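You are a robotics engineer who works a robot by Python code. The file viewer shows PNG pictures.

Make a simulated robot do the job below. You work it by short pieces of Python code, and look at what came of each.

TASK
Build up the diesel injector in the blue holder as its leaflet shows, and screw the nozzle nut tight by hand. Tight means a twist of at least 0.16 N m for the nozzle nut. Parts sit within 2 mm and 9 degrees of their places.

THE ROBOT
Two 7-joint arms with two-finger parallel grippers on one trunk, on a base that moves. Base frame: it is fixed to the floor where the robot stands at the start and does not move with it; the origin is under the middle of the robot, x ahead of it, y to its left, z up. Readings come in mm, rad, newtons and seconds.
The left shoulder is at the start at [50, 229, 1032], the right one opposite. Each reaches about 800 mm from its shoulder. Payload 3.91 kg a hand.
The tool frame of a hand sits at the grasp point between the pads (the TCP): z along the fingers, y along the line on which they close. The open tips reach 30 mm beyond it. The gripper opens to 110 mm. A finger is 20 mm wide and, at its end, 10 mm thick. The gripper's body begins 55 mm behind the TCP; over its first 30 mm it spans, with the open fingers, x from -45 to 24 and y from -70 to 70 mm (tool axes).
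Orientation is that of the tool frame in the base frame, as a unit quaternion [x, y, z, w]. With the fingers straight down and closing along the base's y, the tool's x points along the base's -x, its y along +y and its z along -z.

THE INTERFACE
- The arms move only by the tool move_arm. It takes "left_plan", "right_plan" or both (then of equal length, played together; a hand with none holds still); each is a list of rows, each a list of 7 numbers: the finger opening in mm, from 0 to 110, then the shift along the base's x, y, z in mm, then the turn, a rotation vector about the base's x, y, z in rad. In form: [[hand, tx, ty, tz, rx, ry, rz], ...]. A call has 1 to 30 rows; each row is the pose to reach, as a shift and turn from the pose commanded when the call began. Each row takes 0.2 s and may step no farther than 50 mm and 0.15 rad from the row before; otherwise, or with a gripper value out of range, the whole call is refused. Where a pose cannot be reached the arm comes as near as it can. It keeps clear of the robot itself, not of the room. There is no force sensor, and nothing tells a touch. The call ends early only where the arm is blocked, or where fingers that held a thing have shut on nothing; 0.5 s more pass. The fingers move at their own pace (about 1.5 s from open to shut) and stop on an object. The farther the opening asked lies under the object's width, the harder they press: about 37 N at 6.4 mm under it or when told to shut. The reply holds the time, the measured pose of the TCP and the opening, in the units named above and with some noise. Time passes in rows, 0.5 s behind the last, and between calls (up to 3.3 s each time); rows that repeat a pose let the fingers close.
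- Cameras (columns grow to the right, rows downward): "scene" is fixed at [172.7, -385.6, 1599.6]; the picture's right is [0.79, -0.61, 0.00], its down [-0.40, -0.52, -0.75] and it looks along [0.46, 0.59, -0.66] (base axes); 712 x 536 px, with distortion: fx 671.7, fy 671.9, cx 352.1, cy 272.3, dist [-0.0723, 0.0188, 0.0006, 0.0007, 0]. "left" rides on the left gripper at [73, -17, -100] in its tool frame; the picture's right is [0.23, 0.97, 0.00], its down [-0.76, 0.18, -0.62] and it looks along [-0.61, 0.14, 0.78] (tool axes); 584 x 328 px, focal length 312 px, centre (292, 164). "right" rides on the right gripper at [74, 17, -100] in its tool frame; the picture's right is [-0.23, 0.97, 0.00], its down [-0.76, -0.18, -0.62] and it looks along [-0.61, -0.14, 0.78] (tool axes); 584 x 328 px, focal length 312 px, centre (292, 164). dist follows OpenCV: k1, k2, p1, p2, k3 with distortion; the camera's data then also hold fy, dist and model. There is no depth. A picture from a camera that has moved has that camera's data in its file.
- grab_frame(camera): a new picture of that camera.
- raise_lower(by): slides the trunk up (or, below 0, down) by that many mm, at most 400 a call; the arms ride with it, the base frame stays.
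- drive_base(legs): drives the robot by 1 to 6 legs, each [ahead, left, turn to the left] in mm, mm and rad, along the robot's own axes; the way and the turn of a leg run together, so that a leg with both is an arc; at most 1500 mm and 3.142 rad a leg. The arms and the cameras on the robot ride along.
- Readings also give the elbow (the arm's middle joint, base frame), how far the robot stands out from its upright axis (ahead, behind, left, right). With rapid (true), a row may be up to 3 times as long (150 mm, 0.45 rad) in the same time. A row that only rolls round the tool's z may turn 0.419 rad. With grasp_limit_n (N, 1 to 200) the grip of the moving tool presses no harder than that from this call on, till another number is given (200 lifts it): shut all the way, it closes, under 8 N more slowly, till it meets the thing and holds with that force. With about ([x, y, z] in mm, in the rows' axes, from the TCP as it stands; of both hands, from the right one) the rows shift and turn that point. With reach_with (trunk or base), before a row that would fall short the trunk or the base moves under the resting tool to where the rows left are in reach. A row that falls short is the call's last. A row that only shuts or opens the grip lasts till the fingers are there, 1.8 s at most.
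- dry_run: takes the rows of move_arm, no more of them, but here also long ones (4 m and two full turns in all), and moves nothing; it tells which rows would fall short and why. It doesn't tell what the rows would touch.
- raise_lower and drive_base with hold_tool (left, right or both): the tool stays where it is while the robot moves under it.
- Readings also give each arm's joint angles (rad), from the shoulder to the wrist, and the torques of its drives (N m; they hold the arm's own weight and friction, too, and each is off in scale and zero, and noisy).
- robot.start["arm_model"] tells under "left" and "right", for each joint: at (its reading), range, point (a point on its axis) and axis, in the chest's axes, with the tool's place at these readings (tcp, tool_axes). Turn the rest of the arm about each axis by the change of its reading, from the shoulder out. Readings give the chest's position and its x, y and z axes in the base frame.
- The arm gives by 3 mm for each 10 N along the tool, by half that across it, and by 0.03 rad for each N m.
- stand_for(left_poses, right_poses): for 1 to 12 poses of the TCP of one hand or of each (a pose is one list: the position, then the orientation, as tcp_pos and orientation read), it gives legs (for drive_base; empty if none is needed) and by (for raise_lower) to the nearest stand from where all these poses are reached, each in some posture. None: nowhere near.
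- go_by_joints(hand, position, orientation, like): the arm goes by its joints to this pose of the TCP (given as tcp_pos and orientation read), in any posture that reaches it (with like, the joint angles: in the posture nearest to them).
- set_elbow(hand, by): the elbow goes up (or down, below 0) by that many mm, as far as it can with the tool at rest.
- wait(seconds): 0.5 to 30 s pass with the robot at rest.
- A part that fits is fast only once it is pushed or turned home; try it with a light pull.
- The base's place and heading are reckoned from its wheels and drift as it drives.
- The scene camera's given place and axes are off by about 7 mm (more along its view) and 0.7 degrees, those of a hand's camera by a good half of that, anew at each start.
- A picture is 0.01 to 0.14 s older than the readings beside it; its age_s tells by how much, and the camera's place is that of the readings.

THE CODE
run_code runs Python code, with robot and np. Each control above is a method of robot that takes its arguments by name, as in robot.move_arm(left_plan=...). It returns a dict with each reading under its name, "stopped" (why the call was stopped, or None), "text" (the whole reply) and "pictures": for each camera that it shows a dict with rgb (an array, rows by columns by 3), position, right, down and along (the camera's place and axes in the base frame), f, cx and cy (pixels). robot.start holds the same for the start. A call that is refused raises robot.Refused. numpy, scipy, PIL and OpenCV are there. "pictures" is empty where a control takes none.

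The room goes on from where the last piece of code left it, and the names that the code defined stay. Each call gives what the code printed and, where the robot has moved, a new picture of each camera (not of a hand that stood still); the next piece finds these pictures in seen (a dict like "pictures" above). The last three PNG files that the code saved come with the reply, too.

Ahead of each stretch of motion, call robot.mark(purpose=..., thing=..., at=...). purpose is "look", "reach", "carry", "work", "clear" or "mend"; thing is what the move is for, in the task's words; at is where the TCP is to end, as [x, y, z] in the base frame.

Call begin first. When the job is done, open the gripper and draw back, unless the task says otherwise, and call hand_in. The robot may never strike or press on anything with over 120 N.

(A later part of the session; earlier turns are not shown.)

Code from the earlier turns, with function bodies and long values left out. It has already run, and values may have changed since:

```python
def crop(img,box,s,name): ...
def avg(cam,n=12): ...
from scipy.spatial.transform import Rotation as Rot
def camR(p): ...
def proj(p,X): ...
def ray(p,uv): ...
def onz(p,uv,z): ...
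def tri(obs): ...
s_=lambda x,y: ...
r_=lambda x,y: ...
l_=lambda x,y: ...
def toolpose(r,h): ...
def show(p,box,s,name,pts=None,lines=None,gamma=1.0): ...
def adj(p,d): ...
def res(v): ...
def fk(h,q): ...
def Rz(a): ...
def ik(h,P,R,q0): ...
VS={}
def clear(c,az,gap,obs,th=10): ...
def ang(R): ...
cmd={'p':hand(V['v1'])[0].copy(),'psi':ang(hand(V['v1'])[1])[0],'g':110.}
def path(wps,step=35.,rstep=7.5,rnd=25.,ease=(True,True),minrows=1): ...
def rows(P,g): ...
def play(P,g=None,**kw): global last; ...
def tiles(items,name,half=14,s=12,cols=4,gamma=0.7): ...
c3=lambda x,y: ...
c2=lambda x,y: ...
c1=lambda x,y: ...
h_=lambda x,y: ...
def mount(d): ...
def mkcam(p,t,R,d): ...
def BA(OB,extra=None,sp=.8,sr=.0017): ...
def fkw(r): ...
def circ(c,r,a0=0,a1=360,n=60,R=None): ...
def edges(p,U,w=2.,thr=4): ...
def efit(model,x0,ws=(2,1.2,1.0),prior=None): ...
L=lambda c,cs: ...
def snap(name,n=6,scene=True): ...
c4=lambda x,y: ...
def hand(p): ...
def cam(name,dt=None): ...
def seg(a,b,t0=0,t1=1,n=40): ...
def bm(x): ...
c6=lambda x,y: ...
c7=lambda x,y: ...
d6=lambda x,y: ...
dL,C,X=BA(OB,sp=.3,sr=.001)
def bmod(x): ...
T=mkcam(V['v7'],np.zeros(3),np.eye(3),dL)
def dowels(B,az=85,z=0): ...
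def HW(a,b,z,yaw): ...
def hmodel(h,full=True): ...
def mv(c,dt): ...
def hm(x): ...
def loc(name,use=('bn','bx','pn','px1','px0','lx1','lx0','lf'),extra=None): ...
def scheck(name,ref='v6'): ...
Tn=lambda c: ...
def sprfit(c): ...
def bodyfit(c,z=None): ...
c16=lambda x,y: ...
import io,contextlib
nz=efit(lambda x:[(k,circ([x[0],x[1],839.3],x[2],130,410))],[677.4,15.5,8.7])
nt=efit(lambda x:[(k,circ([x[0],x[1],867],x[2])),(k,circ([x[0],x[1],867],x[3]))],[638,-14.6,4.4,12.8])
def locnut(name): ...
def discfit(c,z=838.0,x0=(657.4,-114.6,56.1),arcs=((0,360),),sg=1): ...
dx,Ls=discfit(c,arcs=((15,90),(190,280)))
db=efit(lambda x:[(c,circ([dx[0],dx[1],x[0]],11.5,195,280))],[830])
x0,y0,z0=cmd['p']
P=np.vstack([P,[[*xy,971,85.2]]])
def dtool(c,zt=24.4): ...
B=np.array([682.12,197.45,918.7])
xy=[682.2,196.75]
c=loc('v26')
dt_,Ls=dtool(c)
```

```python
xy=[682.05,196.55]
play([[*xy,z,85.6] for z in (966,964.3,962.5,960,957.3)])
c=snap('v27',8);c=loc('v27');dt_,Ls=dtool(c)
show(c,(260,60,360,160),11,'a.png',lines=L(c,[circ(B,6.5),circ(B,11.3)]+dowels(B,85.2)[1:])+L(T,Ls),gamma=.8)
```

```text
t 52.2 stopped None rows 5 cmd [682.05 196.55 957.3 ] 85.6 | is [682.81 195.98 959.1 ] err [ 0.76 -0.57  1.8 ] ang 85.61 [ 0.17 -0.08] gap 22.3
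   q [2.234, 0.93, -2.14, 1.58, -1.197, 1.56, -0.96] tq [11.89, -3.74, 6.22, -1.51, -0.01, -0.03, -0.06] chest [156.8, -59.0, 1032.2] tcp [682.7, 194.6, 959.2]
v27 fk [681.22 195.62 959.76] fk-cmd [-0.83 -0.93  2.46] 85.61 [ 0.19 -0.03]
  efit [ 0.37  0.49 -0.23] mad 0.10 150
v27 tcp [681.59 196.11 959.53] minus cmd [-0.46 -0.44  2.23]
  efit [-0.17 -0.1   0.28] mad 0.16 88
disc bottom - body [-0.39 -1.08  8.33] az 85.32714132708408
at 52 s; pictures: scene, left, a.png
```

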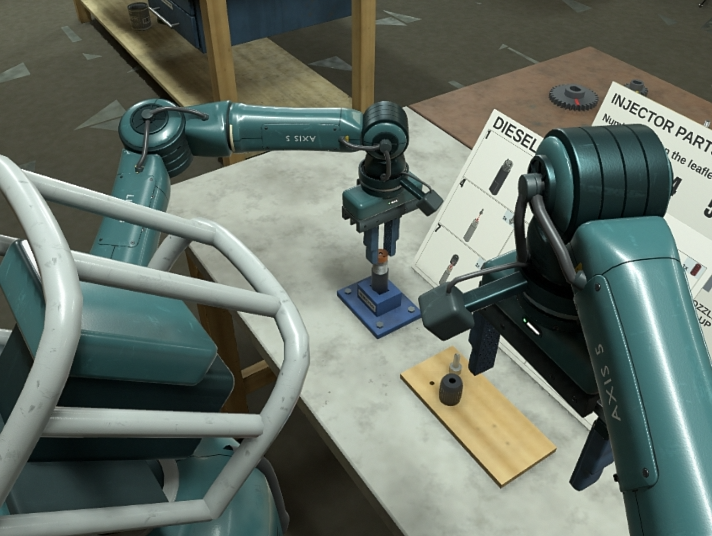

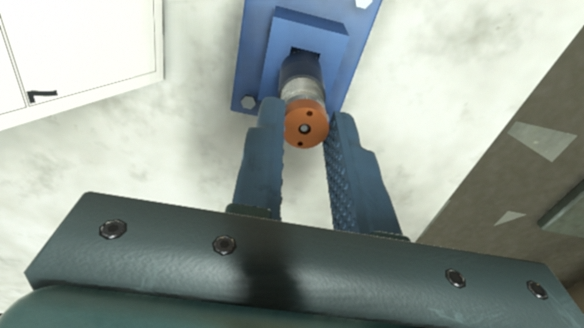

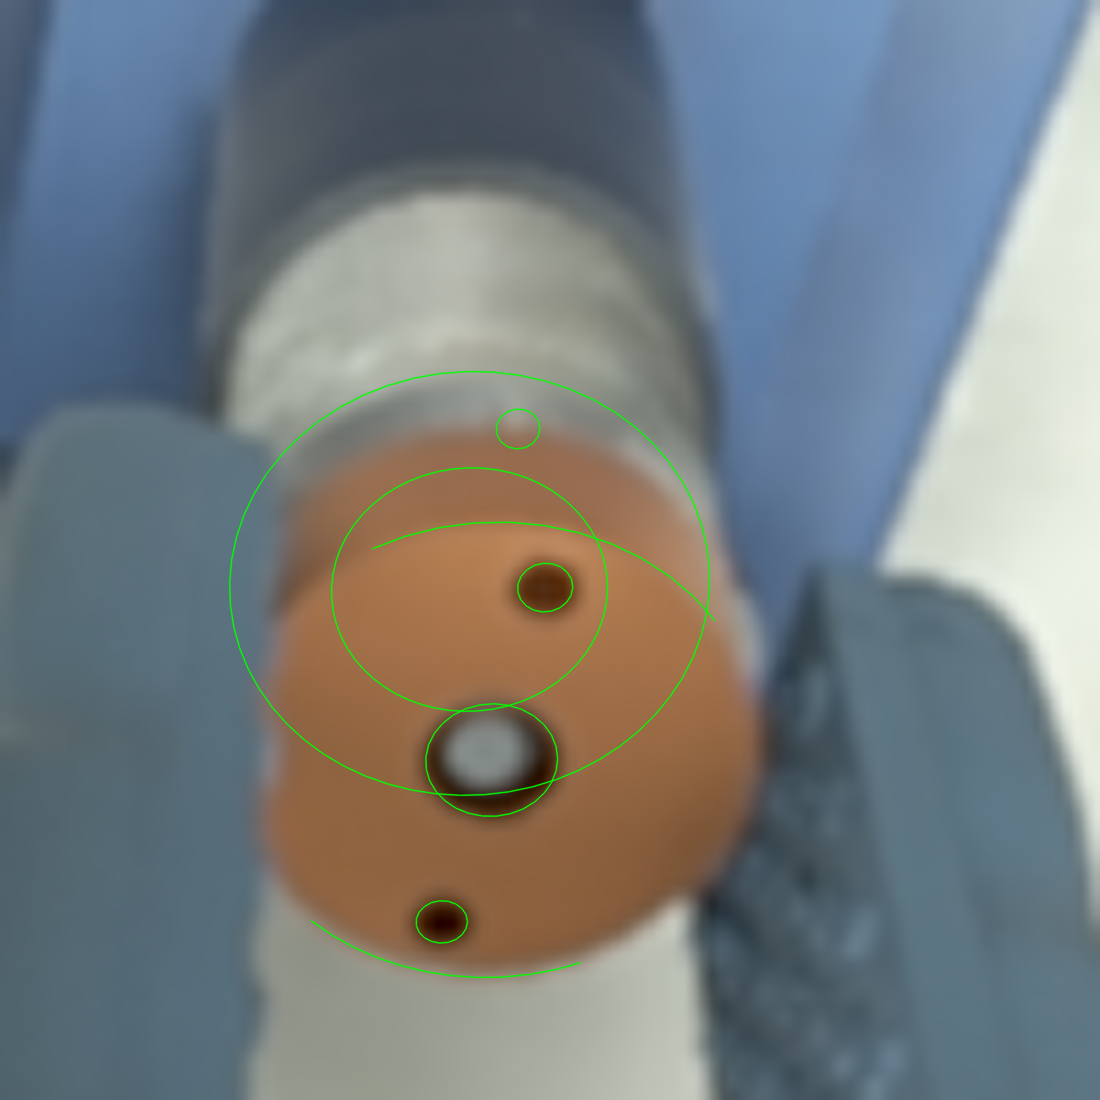

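```python
xy=[682.25,197.1]
play([[*xy,z,85.6] for z in (957,956,955,954,952.5,951.2)])
c=snap('v28',8);c=loc('v28');dt_,Ls=dtool(c)
show(c,(260,60,360,160),11,'a.png',lines=L(c,[circ(B,11.5,180,360),circ(B-[0,0,18],12,180,360),circ(B+[0,0,14.3],2.5)])+L(T,Ls),gamma=.8)
```

```text
t 53.5 stopped None rows 6 cmd [682.25 197.1  951.2 ] 85.6 | is [682.88 196.16 952.37] err [ 0.63 -0.94  1.17] ang 85.65 [ 0.16 -0.21] gap 22.3
   q [2.224, 0.935, -2.143, 1.585, -1.206, 1.546, -0.96] tq [10.74, -3.58, 5.93, -1.19, 0.0, -0.09, -0.06] chest [156.7, -59.0, 1032.2] tcp [681.8, 195.3, 952.4]
v28 fk [682.14 196.57 953.7 ] fk-cmd [-0.11 -0.53  2.5 ] 85.62 [ 0.15 -0.18]
  efit [-0.23  0.33 -0.73] mad 0.10 149
v28 tcp [681.92 196.9  952.97] minus cmd [-0.33 -0.2   1.77]
  efit [-0.19 -0.1   0.4 ] mad 0.20 88
disc bottom - body [ 0.02 -0.28  1.78] az 85.22700723436864
at 54 s; pictures: scene, left, a.png
```

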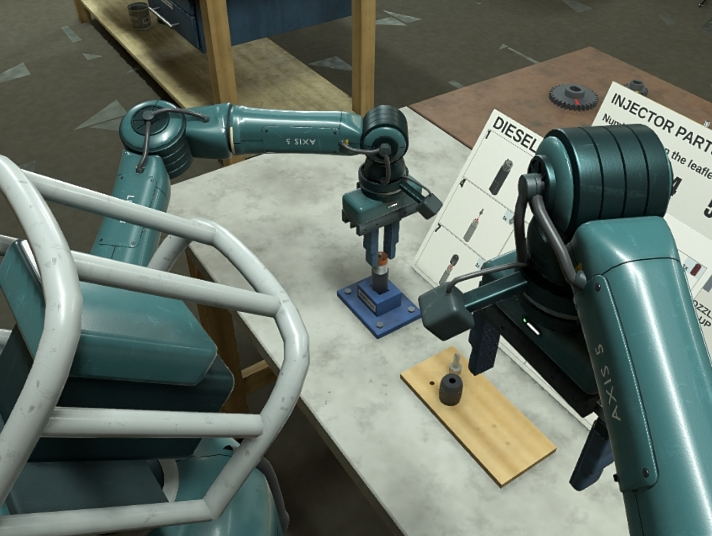

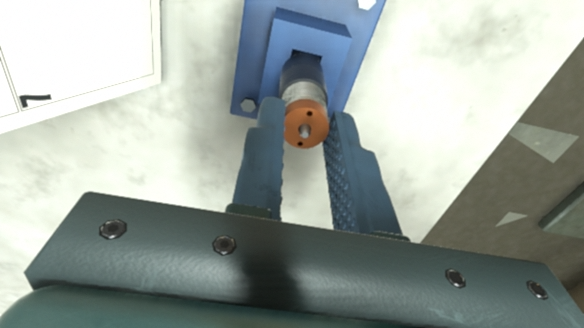

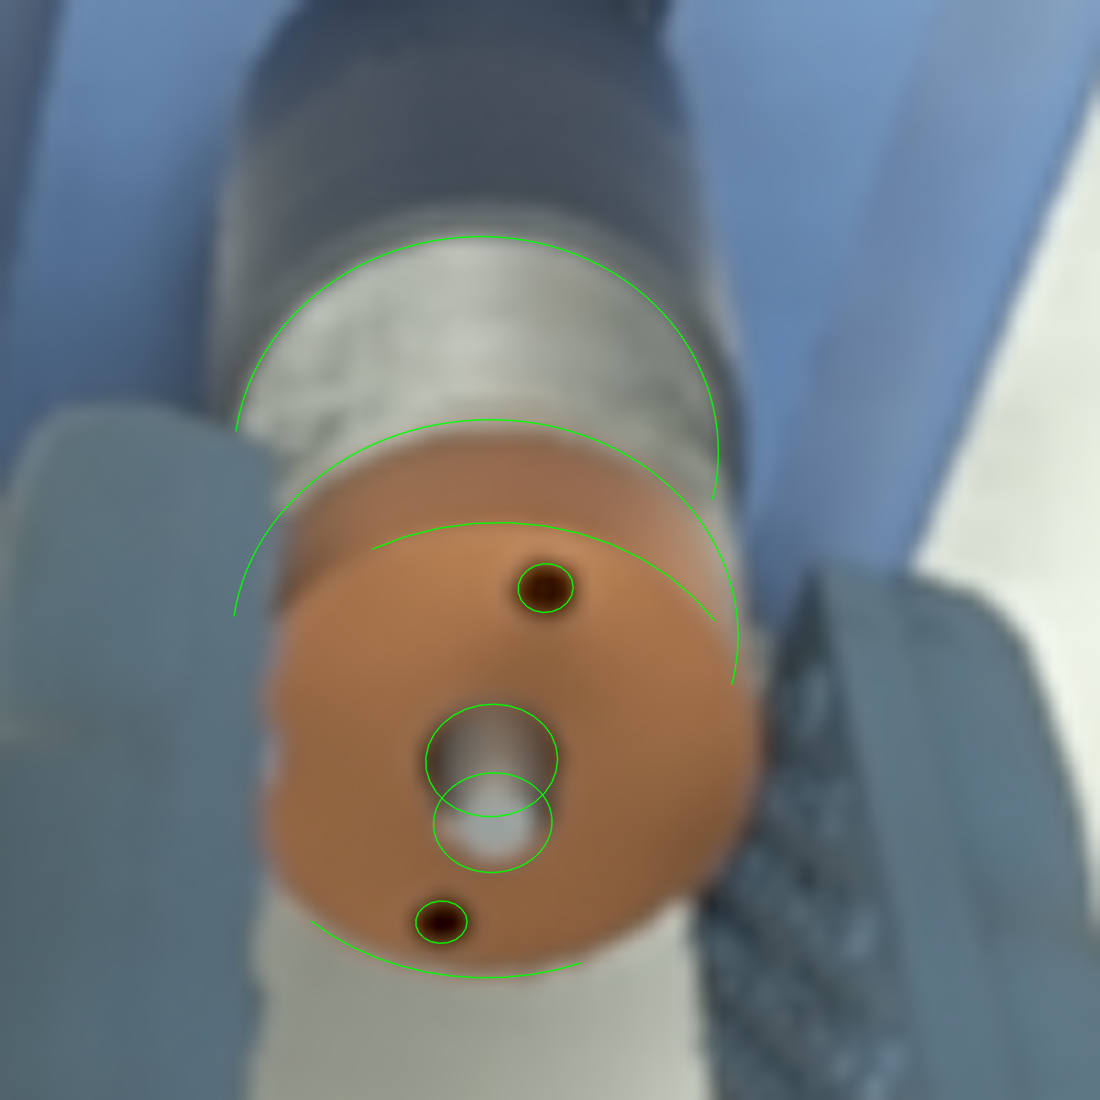

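```python
robot.mark(purpose="work",thing="intermediate disc (part 5)",at=[*xy,951])
play([[*xy,z,85.6] for z in (950,948.8,947.8)])
c=snap('v29',8);c=loc('v29');dt_,Ls=dtool(c)
show(c,(260,60,360,160),11,'a.png',lines=L(c,[circ(B,11.5,180,360),circ(B-[0,0,18],12,180,360),circ(B+[0,0,14.3],2.5)])+L(T,Ls),gamma=.8)
show(VS['v29'],(360,235,405,290),16,'c.png')
```

```text
t 54.3 stopped None rows 3 cmd [682.25 197.1  947.8 ] 85.6 | is [682.99 196.64 951.89] err [ 0.74 -0.46  4.09] ang 85.65 [ 0.27 -0.28] gap 22.2
   q [2.222, 0.935, -2.142, 1.585, -1.21, 1.545, -0.96] tq [8.24, -3.58, 4.43, -0.54, 0.21, -0.28, -0.07] chest [156.3, -59.1, 1032.3] tcp [681.7, 195.2, 952.3]
v29 fk [682.69 196.86 953.14] fk-cmd [ 0.44 -0.24  5.34] 85.6 [ 0.28 -0.3 ]
  efit [-0.78 -0.18 -0.33] mad 0.10 151
v29 tcp [681.9  196.68 952.81] minus cmd [-0.35 -0.42  5.01]
  efit [-0.22 -0.09  0.38] mad 0.21 91
disc bottom - body [ 0.06 -0.41  1.62] az 85.23510382966994
at 54 s; pictures: scene, a.png, c.png
```

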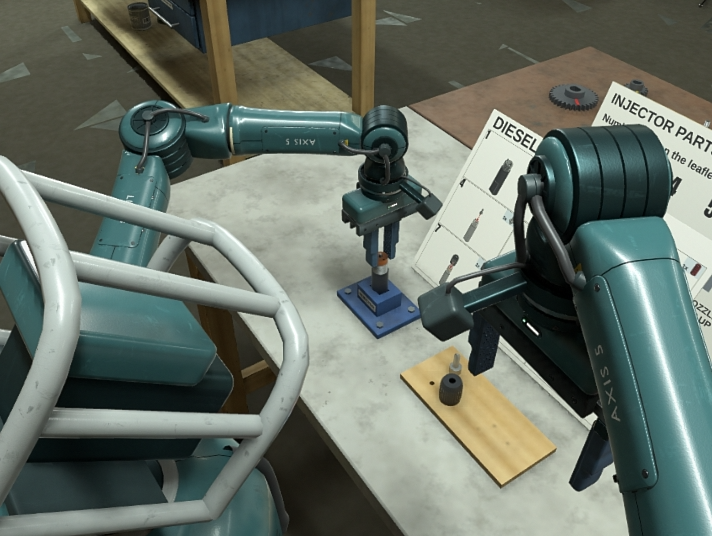

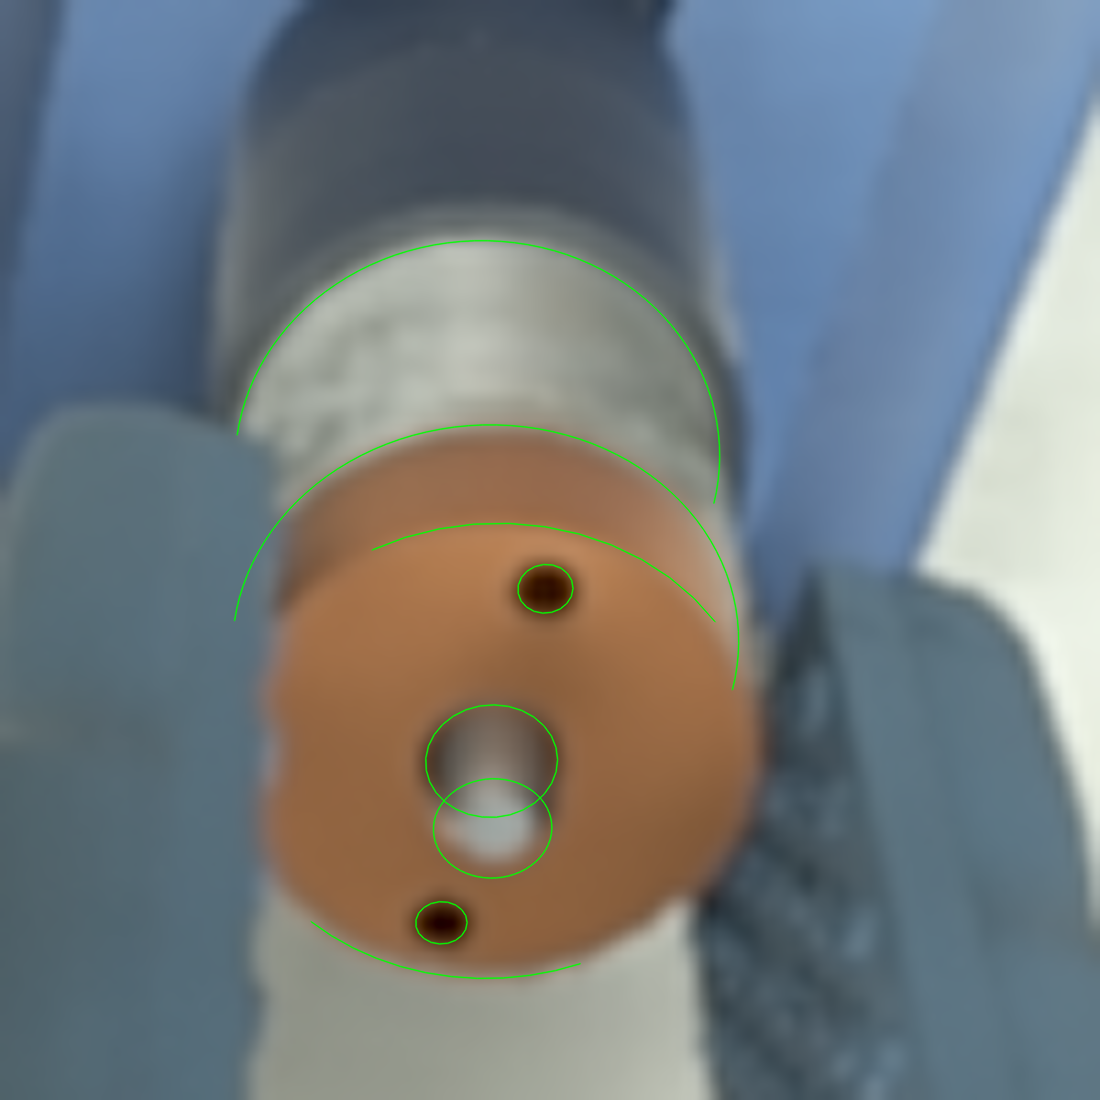

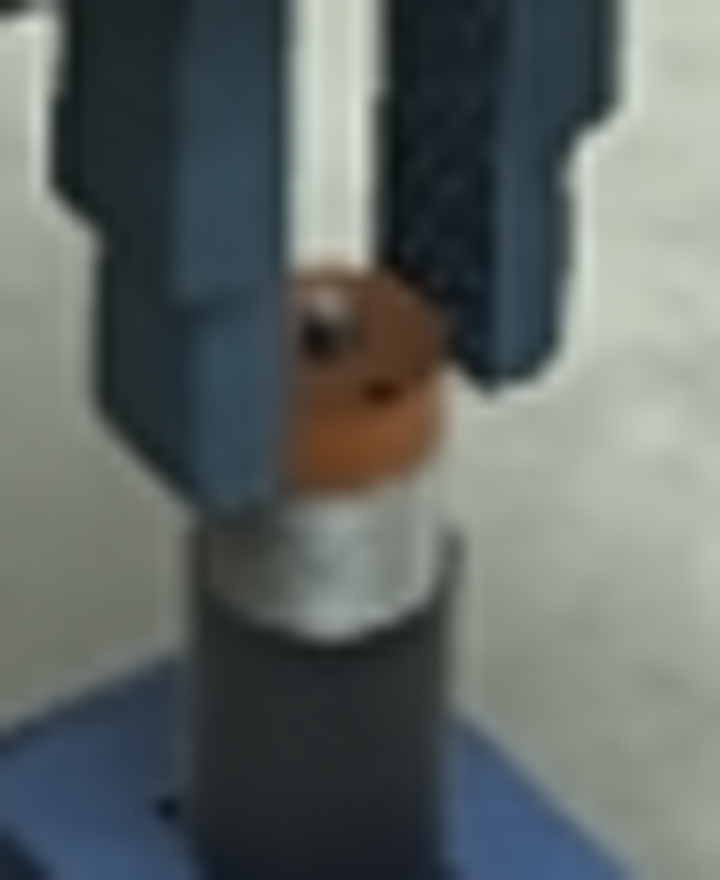

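```python
def zedge(c,r,z0,a0=245,a1=325): 
    with contextlib.redirect_stdout(io.StringIO()): return efit(lambda x:[(c,circ([*B[:2],x[0]],r,a0,a1,30))],[z0])[0]
def qloc(n,**k):
    with contextlib.redirect_stdout(io.StringIO()): return loc(n,**k)
for n in ('v8','v9','v13','v14','v20','v21','v22','v25','v26'):
    k=qloc(n);a_,b_=zedge(k,12,900.7),zedge(k,11.5,919.2);print(n,'thread foot %.2f rim %.2f diff %.2f'%(a_,b_,b_-a_))
for n in ('v28','v29'):
    k=qloc(n);a_,b_,c_=zedge(k,12,900.7),zedge(k,11.5,919.2),zedge(k,11.5,927.5);print(n,'thread foot %.2f disc bottom %.2f top %.2f diff %.2f %.2f'%(a_,b_,c_,b_-a_,c_-a_))
```

```text
v8 thread foot 900.62 rim 919.47 diff 18.85
v9 thread foot 900.78 rim 919.60 diff 18.82
v13 thread foot 900.64 rim 919.33 diff 18.68
v14 thread foot 902.29 rim 921.38 diff 19.09
v20 thread foot 900.60 rim 919.54 diff 18.94
v21 thread foot 901.71 rim 920.77 diff 19.06
v22 thread foot 900.78 rim 919.90 diff 19.12
v25 thread foot 900.69 rim 919.51 diff 18.82
v26 thread foot 900.36 rim 919.14 diff 18.77
v28 thread foot 900.77 disc bottom 919.56 top 928.14 diff 18.78 27.37
v29 thread foot 900.37 disc bottom 919.07 top 927.69 diff 18.70 27.33
at 54 s; pictures: none, as the robot has not moved
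```

```python
B=np.array([682.15,197.15,920.3])
robot.mark(purpose="clear",thing="intermediate disc (part 5)",at=[*xy,985])
sv=dict(cmd);cmd['p']=np.array([*xy,951.]);P=path([[*xy,985,85]],step=18);cmd.update(sv)
P=np.vstack([[[*xy,951,85.6]],P])
play(P,30)
c=snap('v30',8);c=loc('v30');scheck('v30','v22')
dx,Ls=discfit(c,z=928.4,x0=(682.15,197,85.2))
show(c,(260,50,350,140),11,'a.png',lines=L(c,Ls),gamma=.8)
show(VS['v30'],(360,235,405,290),16,'c.png')
```

```text
t 55.6 stopped None rows 5 cmd [682.25 197.1  985.  ] 85.0 | is [682.84 196.35 985.41] err [ 0.59 -0.75  0.41] ang 85.16 [ 0.27 -0.22] gap 30.3
   q [2.279, 0.913, -2.133, 1.543, -1.168, 1.613, -0.986] tq [12.34, -5.06, 6.42, -2.46, 0.18, 0.12, -0.13] chest [156.8, -59.0, 1032.9] tcp [681.4, 196.1, 987.2]
v30 fk [681.34 197.39 986.55] fk-cmd [-0.91  0.29  1.55] 85.16 [ 0.26 -0.17]
  efit [ 0.52 -0.14  0.27] mad 0.10 150
v30 tcp [681.86 197.25 986.82] minus cmd [-0.39  0.15  1.82]
{'pin': (0, 0, 1.0), 'noz': (0, 0, 1.0), 'nut': (0, 0, 1.0), 'spring': (0, 0, 1.0), 'disc': (3, 27, 0.34), 'body': (0, 0, 0.8)}
  efit [682.28 197.15  85.68] mad 0.11 105
at 56 s; pictures: scene, left, a.png, c.png
```

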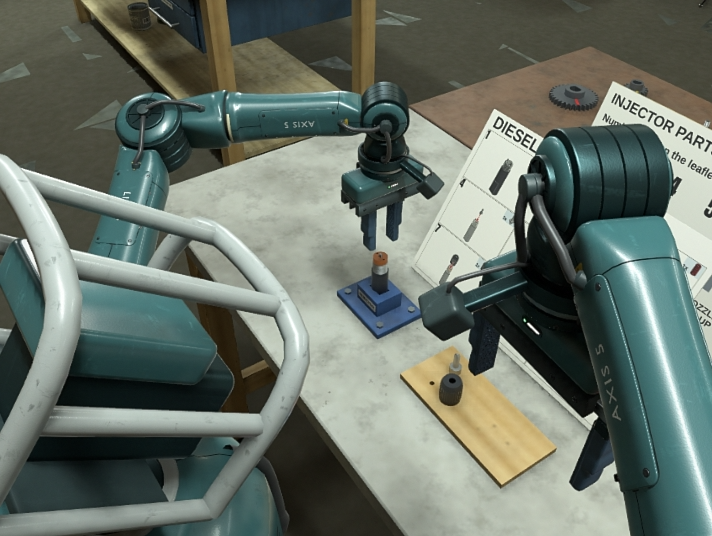

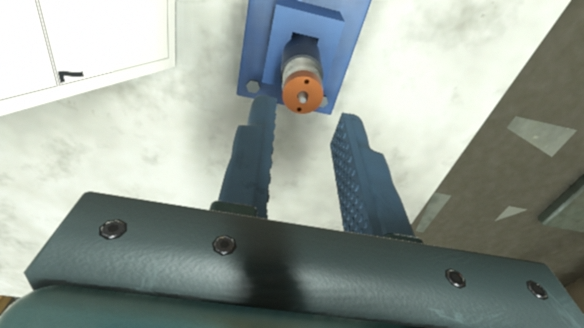

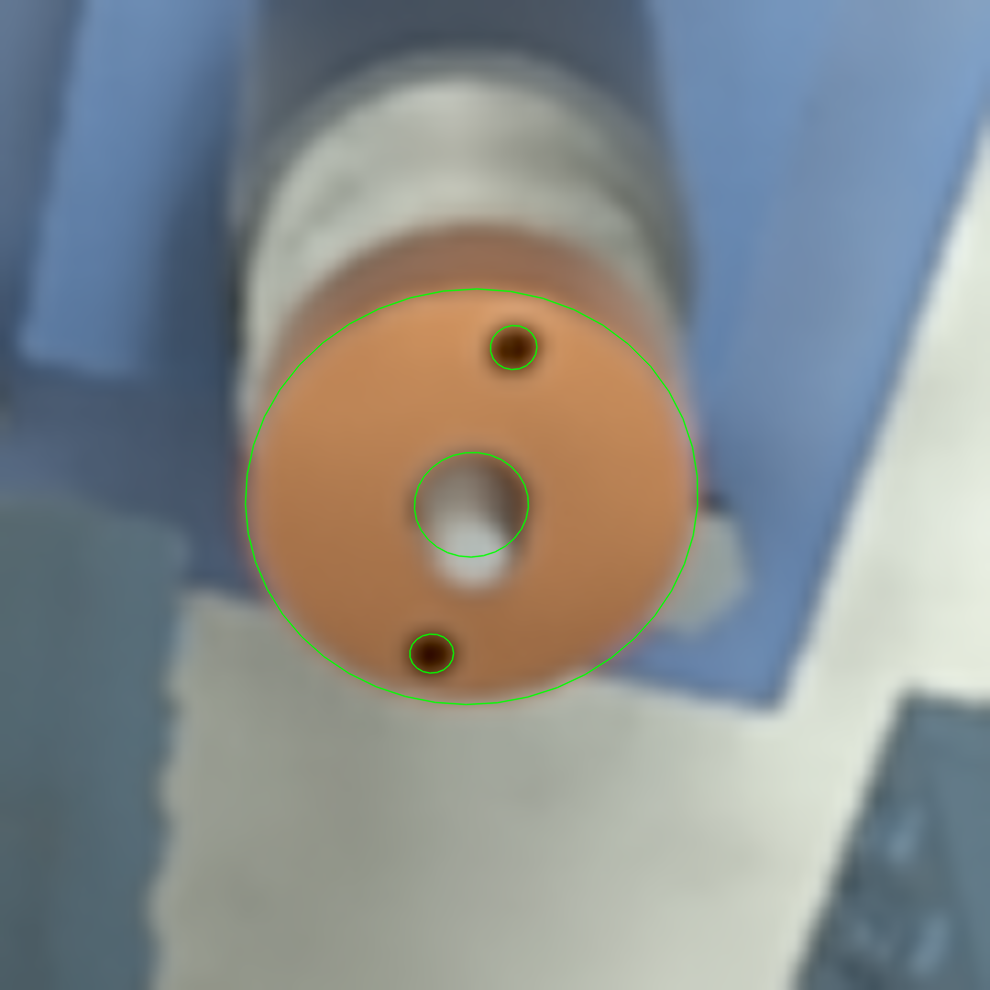

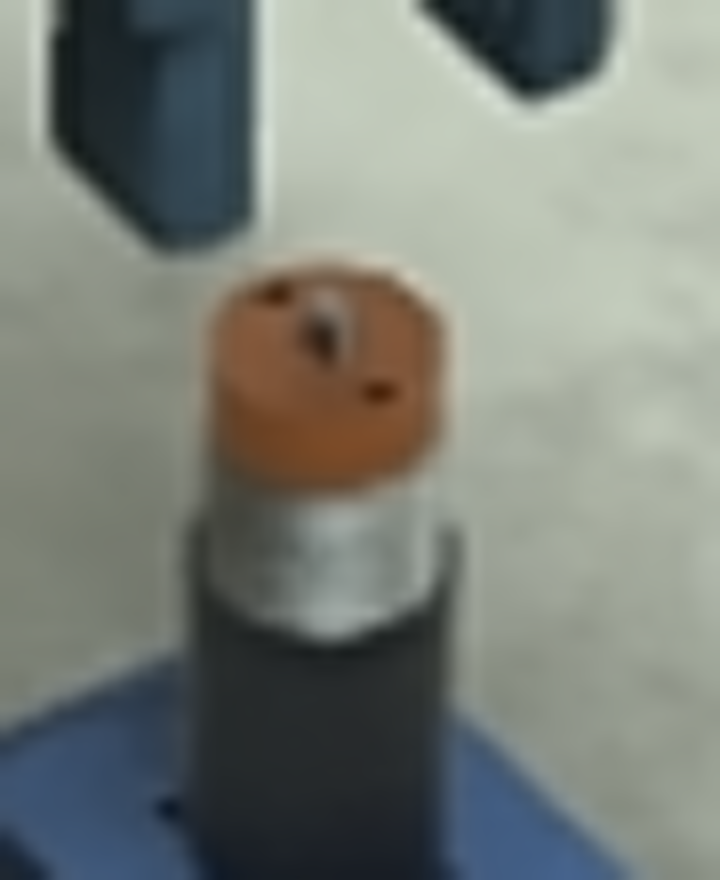

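```python
B=np.array([682.25,197.15,920.3])
robot.mark(purpose="reach",thing="nozzle (part 6)",at=[677.6,15.55,862.5])
P=path([[677.6,15.55,960,85],[677.6,15.55,905,85]],step=36,rnd=35)
play(P,30)
c=snap('v31');scheck('v31','v30')
def nozm(c,x): return [(c,circ([x[0],x[1],839.3],8.76,170,400)),(c,circ([x[0],x[1],830],8.76,220,350,30))]
n1=efit(lambda x:nozm(c,x),nz[:2]); print('tip',onz(c,proj(c,[*n1,867.2])[0],867.2))
show(c,(230,10,430,160),7,'a.png',lines=L(c,[P for _,P in nozm(c,n1)]+[circ([*n1,867.2],1.5),circ([*nt[:2],867],nt[3])]),gamma=.8)
```

```text
t 57.9 stopped None rows 9 cmd [677.6   15.55 905.  ] 85.0 | is [676.19  16.89 904.71] err [-1.41  1.34 -0.29] ang 85.17 [ 0.36 -0.31] gap 30.3
   q [2.07, 0.511, -2.1, 1.557, -1.129, 1.335, -0.628] tq [13.74, 0.08, 5.7, -1.78, 0.05, -0.03, -0.08] chest [156.0, -61.4, 1032.5] tcp [675.8, 15.6, 906.4]
v31 fk [675.68  16.35 904.63] fk-cmd [-1.92  0.8  -0.37] 85.14 [ 0.26 -0.23]
{'pin': (0, 0, 0.67), 'noz': (-5, 16, 0.53), 'nut': (0, 0, 0.99), 'spring': (0, 0, 1.0), 'disc': (0, 0, 0.99), 'body': (0, 0, 0.85)}
  efit [677.46  15.39] mad 0.10 68
tip [677.46  15.39 867.2 ]
at 58 s; pictures: scene, left, a.png
```

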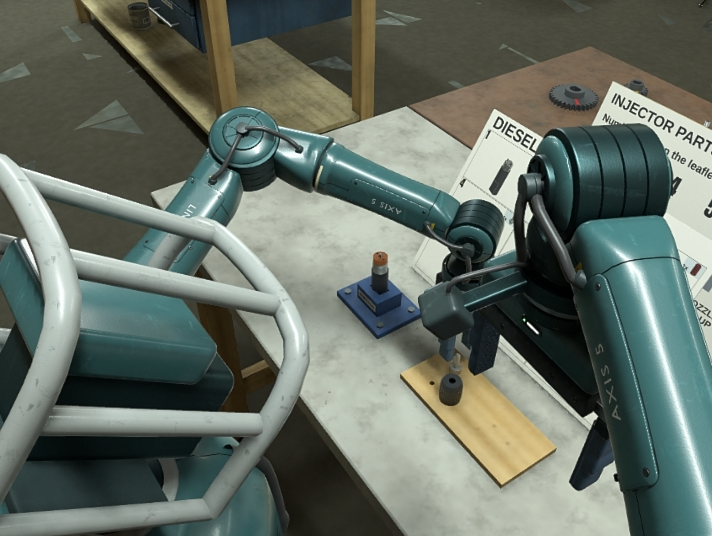

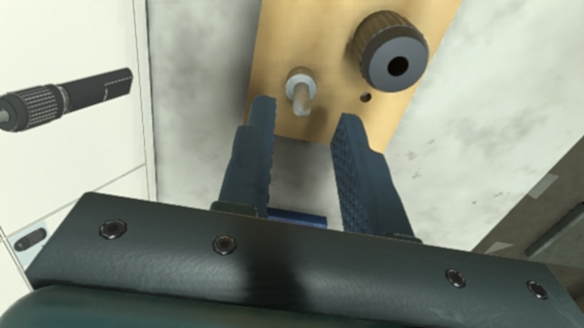

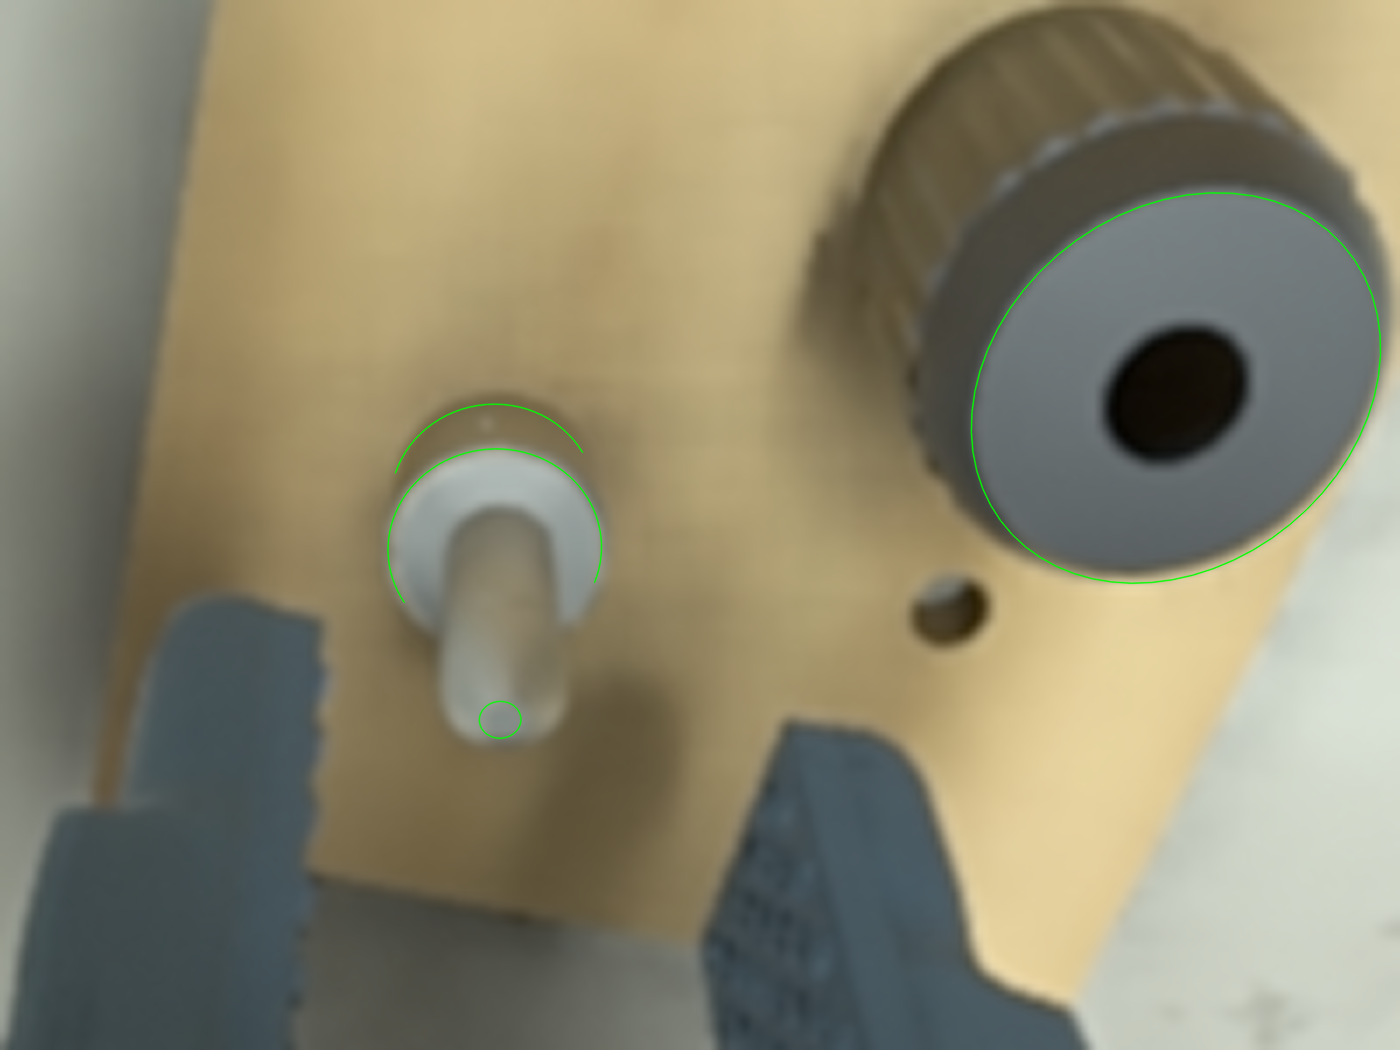

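```python
P=path([[677.8,15.3,862.3,85]],step=13)
play(np.vstack([P,P[-1:]]),[27]*len(P)+[0],grasp_limit_n=15)
c=snap('v32');c32=c
n2=efit(lambda x:[(c,circ([x[0],x[1],839.3],8.76,170,310)),(c,circ([x[0],x[1],x[2]],8.76,220,310,30))],[*n1,829])
show(c,(260,80,360,180),11,'a.png',lines=L(c,[circ([*n2[:2],839.3],8.76),circ(n2,8.76,180,360),circ([*n2[:2],867.2],1.5)]),gamma=.7)
print('shoulder in tool',c['R'].T@(np.r_[n2[:2],839.3]-c['t']))
```

```text
t 60.2 stopped None rows 7 cmd [677.8  15.3 862.3] 85.0 | is [677.18  15.94 862.82] err [-0.62  0.64  0.52] ang 85.23 [-0.07  0.05] gap 17.0
   q [1.993, 0.51, -2.122, 1.567, -1.182, 1.258, -0.613] tq [14.66, -0.55, 5.98, -1.95, 0.06, 0.03, -0.08] chest [156.1, -61.4, 1032.4] tcp [676.7, 13.9, 862.7]
v32 fk [676.85  15.74 862.3 ] fk-cmd [-0.95  0.44 -0.  ] 85.1 [-0.16  0.07]
  efit [677.2   14.84 828.07] mad 0.08 75
shoulder in tool [ 0.63  0.04 23.  ]
at 60 s; pictures: scene, left, a.png
```

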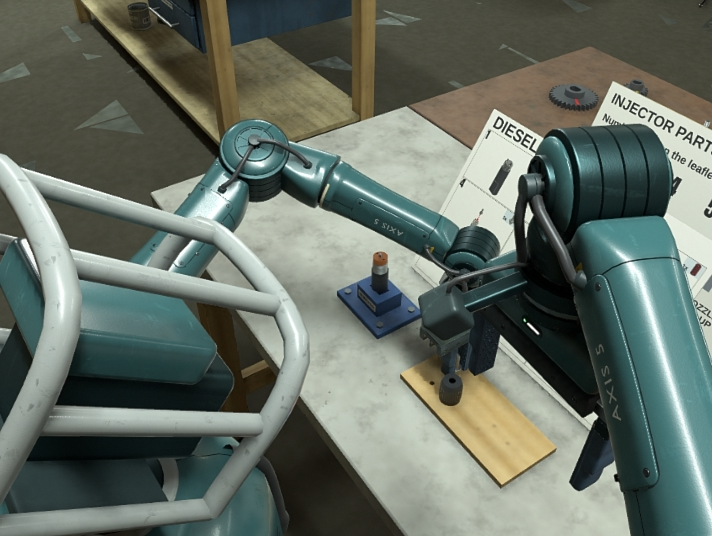

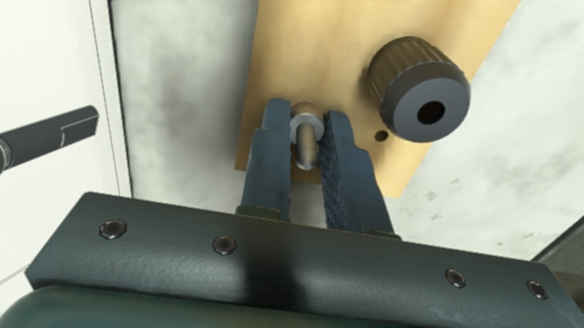

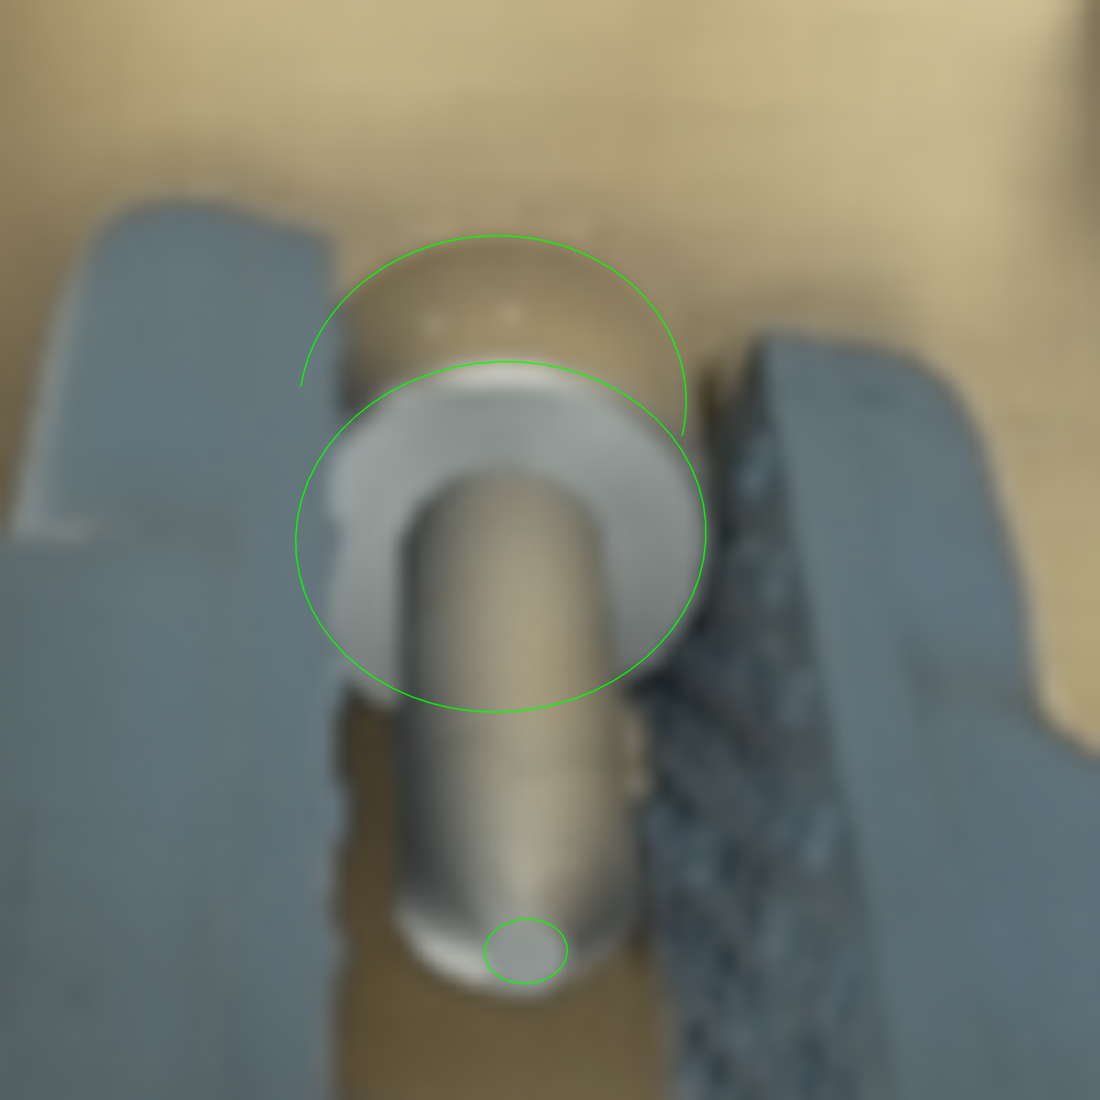

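```python
vs=['v16','v17','v31','v32'];c0={v:cam(v) for v in vs}
tips={'v16':c16(206,427),'v17':(200+81/7,20+663/7),'v31':(230+501/7,10+719/7),'v32':(260+526/11,80+953/11)}
def mv2(c,e): return mkcam(c,c['t']+e[:3],Rot.from_rotvec(np.r_[e[3:5],0]/1000).as_matrix()@c['R'],dL)
def jm(x):
    K={v:mv2(c0[v],x[13+5*i:18+5*i]) for i,v in enumerate(vs)};out=[]
    for v in vs:
        k=K[v];xx=x[0]+(x[12] if v=='v32' else 0)
        a0,a1={'v16':(130,410),'v17':(140,410),'v31':(150,400),'v32':(130,320)}[v]
        out+=[(k,circ([xx,x[1],x[2]],x[3],a0,a1,40)),(k,circ([xx,x[1],x[4]],9,215,290,15)),(k,circ(x[6:9],x[9],n=25)),(k,circ(x[6:9],x[10],n=40))]
    out+=[(C['v2'],circ([x[0],x[1],x[2]],x[3],110,360,30)),(C['v3'],circ(x[6:9],x[9],n=25))]
    return out
def jp(x):
    K={v:mv2(c0[v],x[13+5*i:18+5*i]) for i,v in enumerate(vs)}
    e=[np.tile(proj(K[v],[x[0]+(x[12] if v=='v32' else 0),x[1],x[5]])[0]-tips[v],6) for v in vs]
    return np.r_[np.ravel(e),np.tile(x[13:]*np.tile([.3,.3,.25,.1,.1],4),20),x[11]]
x=efit(jm,np.r_[677.5,15.4,839.3,8.76,828.6,867.2,637.83,-14.4,867,4.6,13,0,0,np.zeros(20)],prior=jp)
k=mv2(c0['v32'],x[28:33]);print(k['t'])
for z in (x[4],x[2],x[5]): print(k['R'].T@(np.array([x[0]+x[12],x[1],z])-k['t']))
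NUT=x[6:9].copy();xj=x
```

```text
efit [677.53  14.93 841.     8.76 829.7  868.37 638.06 -14.59 867.36   4.64  12.94  -0.    -0.41   0.22   0.12  -0.11   0.37   0.01  -0.11  -0.13  -0.    -0.27
  -0.     0.04   0.27  -0.14   0.32  -0.03  -0.17   0.29   0.79  -0.03   0.17] mad 0.08 947
[677.16  15.81 863.09]
[ 0.8  -0.07 33.39]
[ 0.83 -0.06 22.09]
[ 0.89 -0.03 -5.28]
at 60 s; pictures: none, as the robot has not moved
```

```python
robot.mark(purpose="carry",thing="nozzle (part 6)",at=[682.3,197.8,961.8])
x0,y0,z0=cmd['p'];xy=[682.3,197.75]
P=path([[x0,y0,960,85],[*xy,1008,85],[*xy,976,85]],step=36,rnd=35)
P=np.vstack([P,[[*xy,972.5,85],[*xy,970.5,85]]])
play(P)
c=snap('v33',8);c=loc('v33')
def ntool(c):
    T_=Tn(c)
    x=efit(lambda x:[(T_,circ([x[0],x[1],22.1],8.76,-50,130))],[.8,0])
    print('nozzle bottom - body',c['t']+c['R']@[x[0],x[1],33.4]-B-[0,0,8.1]);return x
n3=ntool(c)
show(c,(260,70,360,180),10,'a.png',lines=L(c,[circ(B+[0,0,8.1],11.5)])+L(T,[circ([*n3,22.1],8.76),circ([*n3,33.4],9,-80,80),circ([*n3,-5.3],1.5)]),gamma=.8)
```

```text
t 63.1 stopped None rows 13 cmd [682.3  197.75 970.5 ] 85.0 | is [682.57 195.95 969.4 ] err [ 0.27 -1.8  -1.1 ] ang 85.21 [-0.01  0.07] gap 17.0
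   q [2.241, 0.93, -2.119, 1.562, -1.19, 1.59, -0.977] tq [11.84, -3.89, 6.31, -1.68, 0.03, -0.03, -0.08] chest [156.1, -61.4, 1032.7] tcp [680.6, 196.5, 971.4]
v33 fk [681.57 197.19 971.02] fk-cmd [-0.73 -0.56  0.52] 85.15 [-0.05 -0.01]
  efit [-0.28  0.    0.55] mad 0.10 151
v33 tcp [681.65 197.47 971.3 ] minus cmd [-0.65 -0.28  0.8 ]
  efit [ 1.   -0.11] mad 0.22 51
nozzle bottom - body [-0.58 -0.71  9.51]
at 63 s; pictures: scene, left, a.png
```

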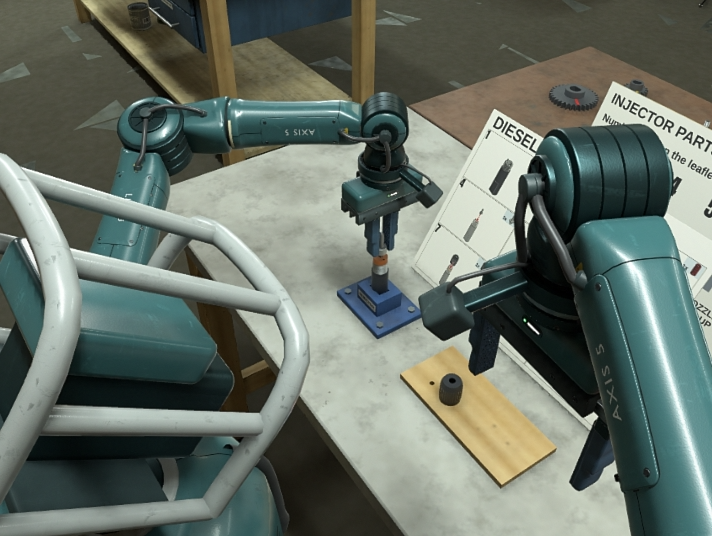

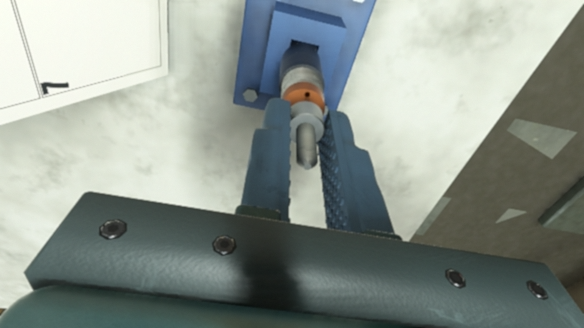

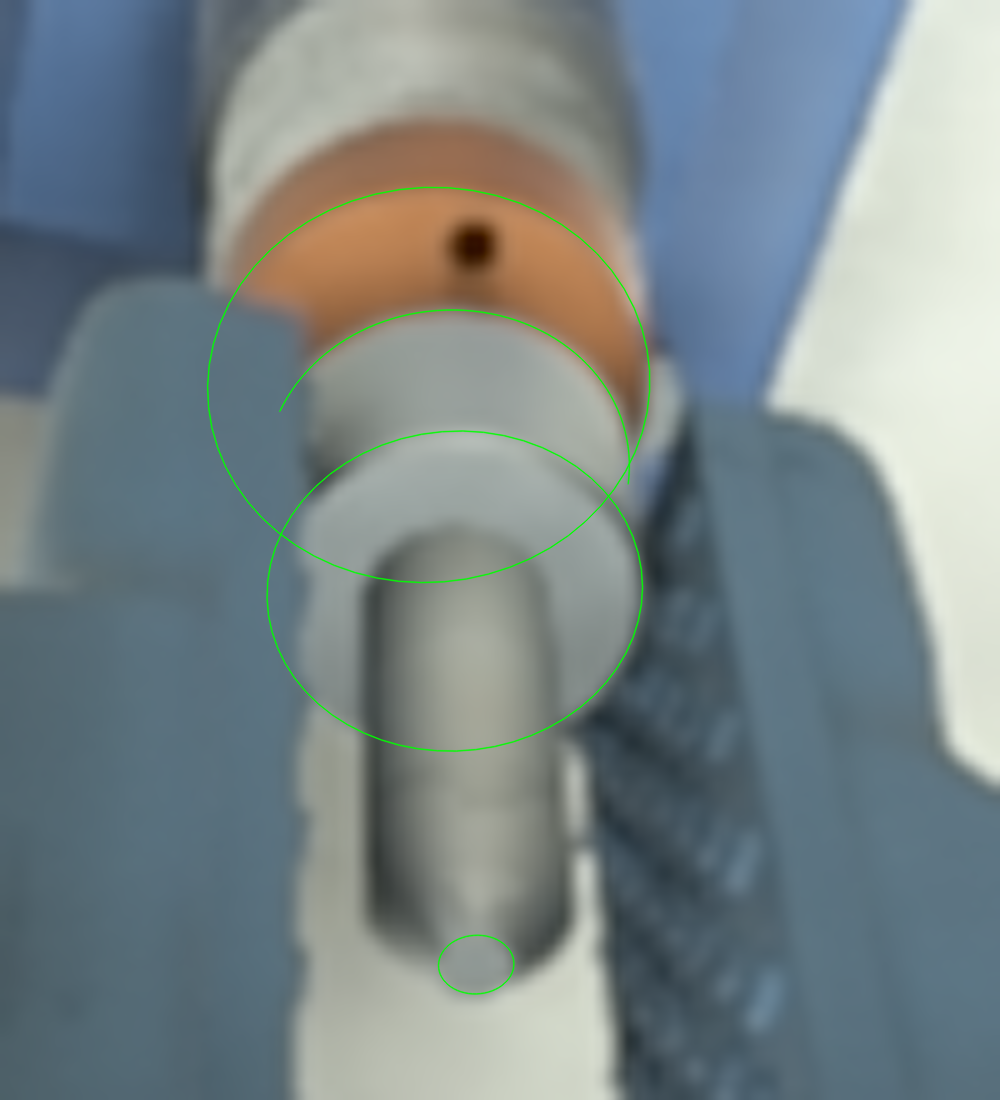

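```python
xy=[682.75,198.25]
play([[*xy,z,85] for z in (969.3,967.8,966.3,964.8,963,961)])
c=snap('v34',8);c=loc('v34');n3=ntool(c)
show(c,(260,70,360,180),10,'a.png',lines=L(c,[circ(B+[0,0,8.1],11.5)])+L(T,[circ([*n3,22.1],8.76),circ([*n3,33.4],9,-80,80),circ([*n3,-5.3],1.5)]),gamma=.8)
show(VS['v34'],(360,225,405,285),16,'c.png')
```

```text
t 64.6 stopped None rows 6 cmd [682.75 198.25 961.  ] 85.0 | is [683.08 198.05 962.45] err [ 0.33 -0.2   1.45] ang 85.17 [-0.13  0.09] gap 17.0
   q [2.243, 0.934, -2.149, 1.573, -1.189, 1.562, -0.981] tq [11.52, -4.76, 6.48, -2.26, 0.16, 0.06, -0.17] chest [156.0, -61.4, 1032.2] tcp [682.3, 197.1, 962.5]
v34 fk [681.39 198.94 961.48] fk-cmd [-1.36  0.69  0.48] 85.16 [-0.1   0.11]
  efit [ 0.69 -0.31  0.63] mad 0.09 151
v34 tcp [682.08 198.63 962.11] minus cmd [-0.67  0.38  1.11]
  efit [ 0.28 -0.11] mad 0.12 43
nozzle bottom - body [-0.15  1.13  0.31]
at 65 s; pictures: scene, left, a.png, c.png
```

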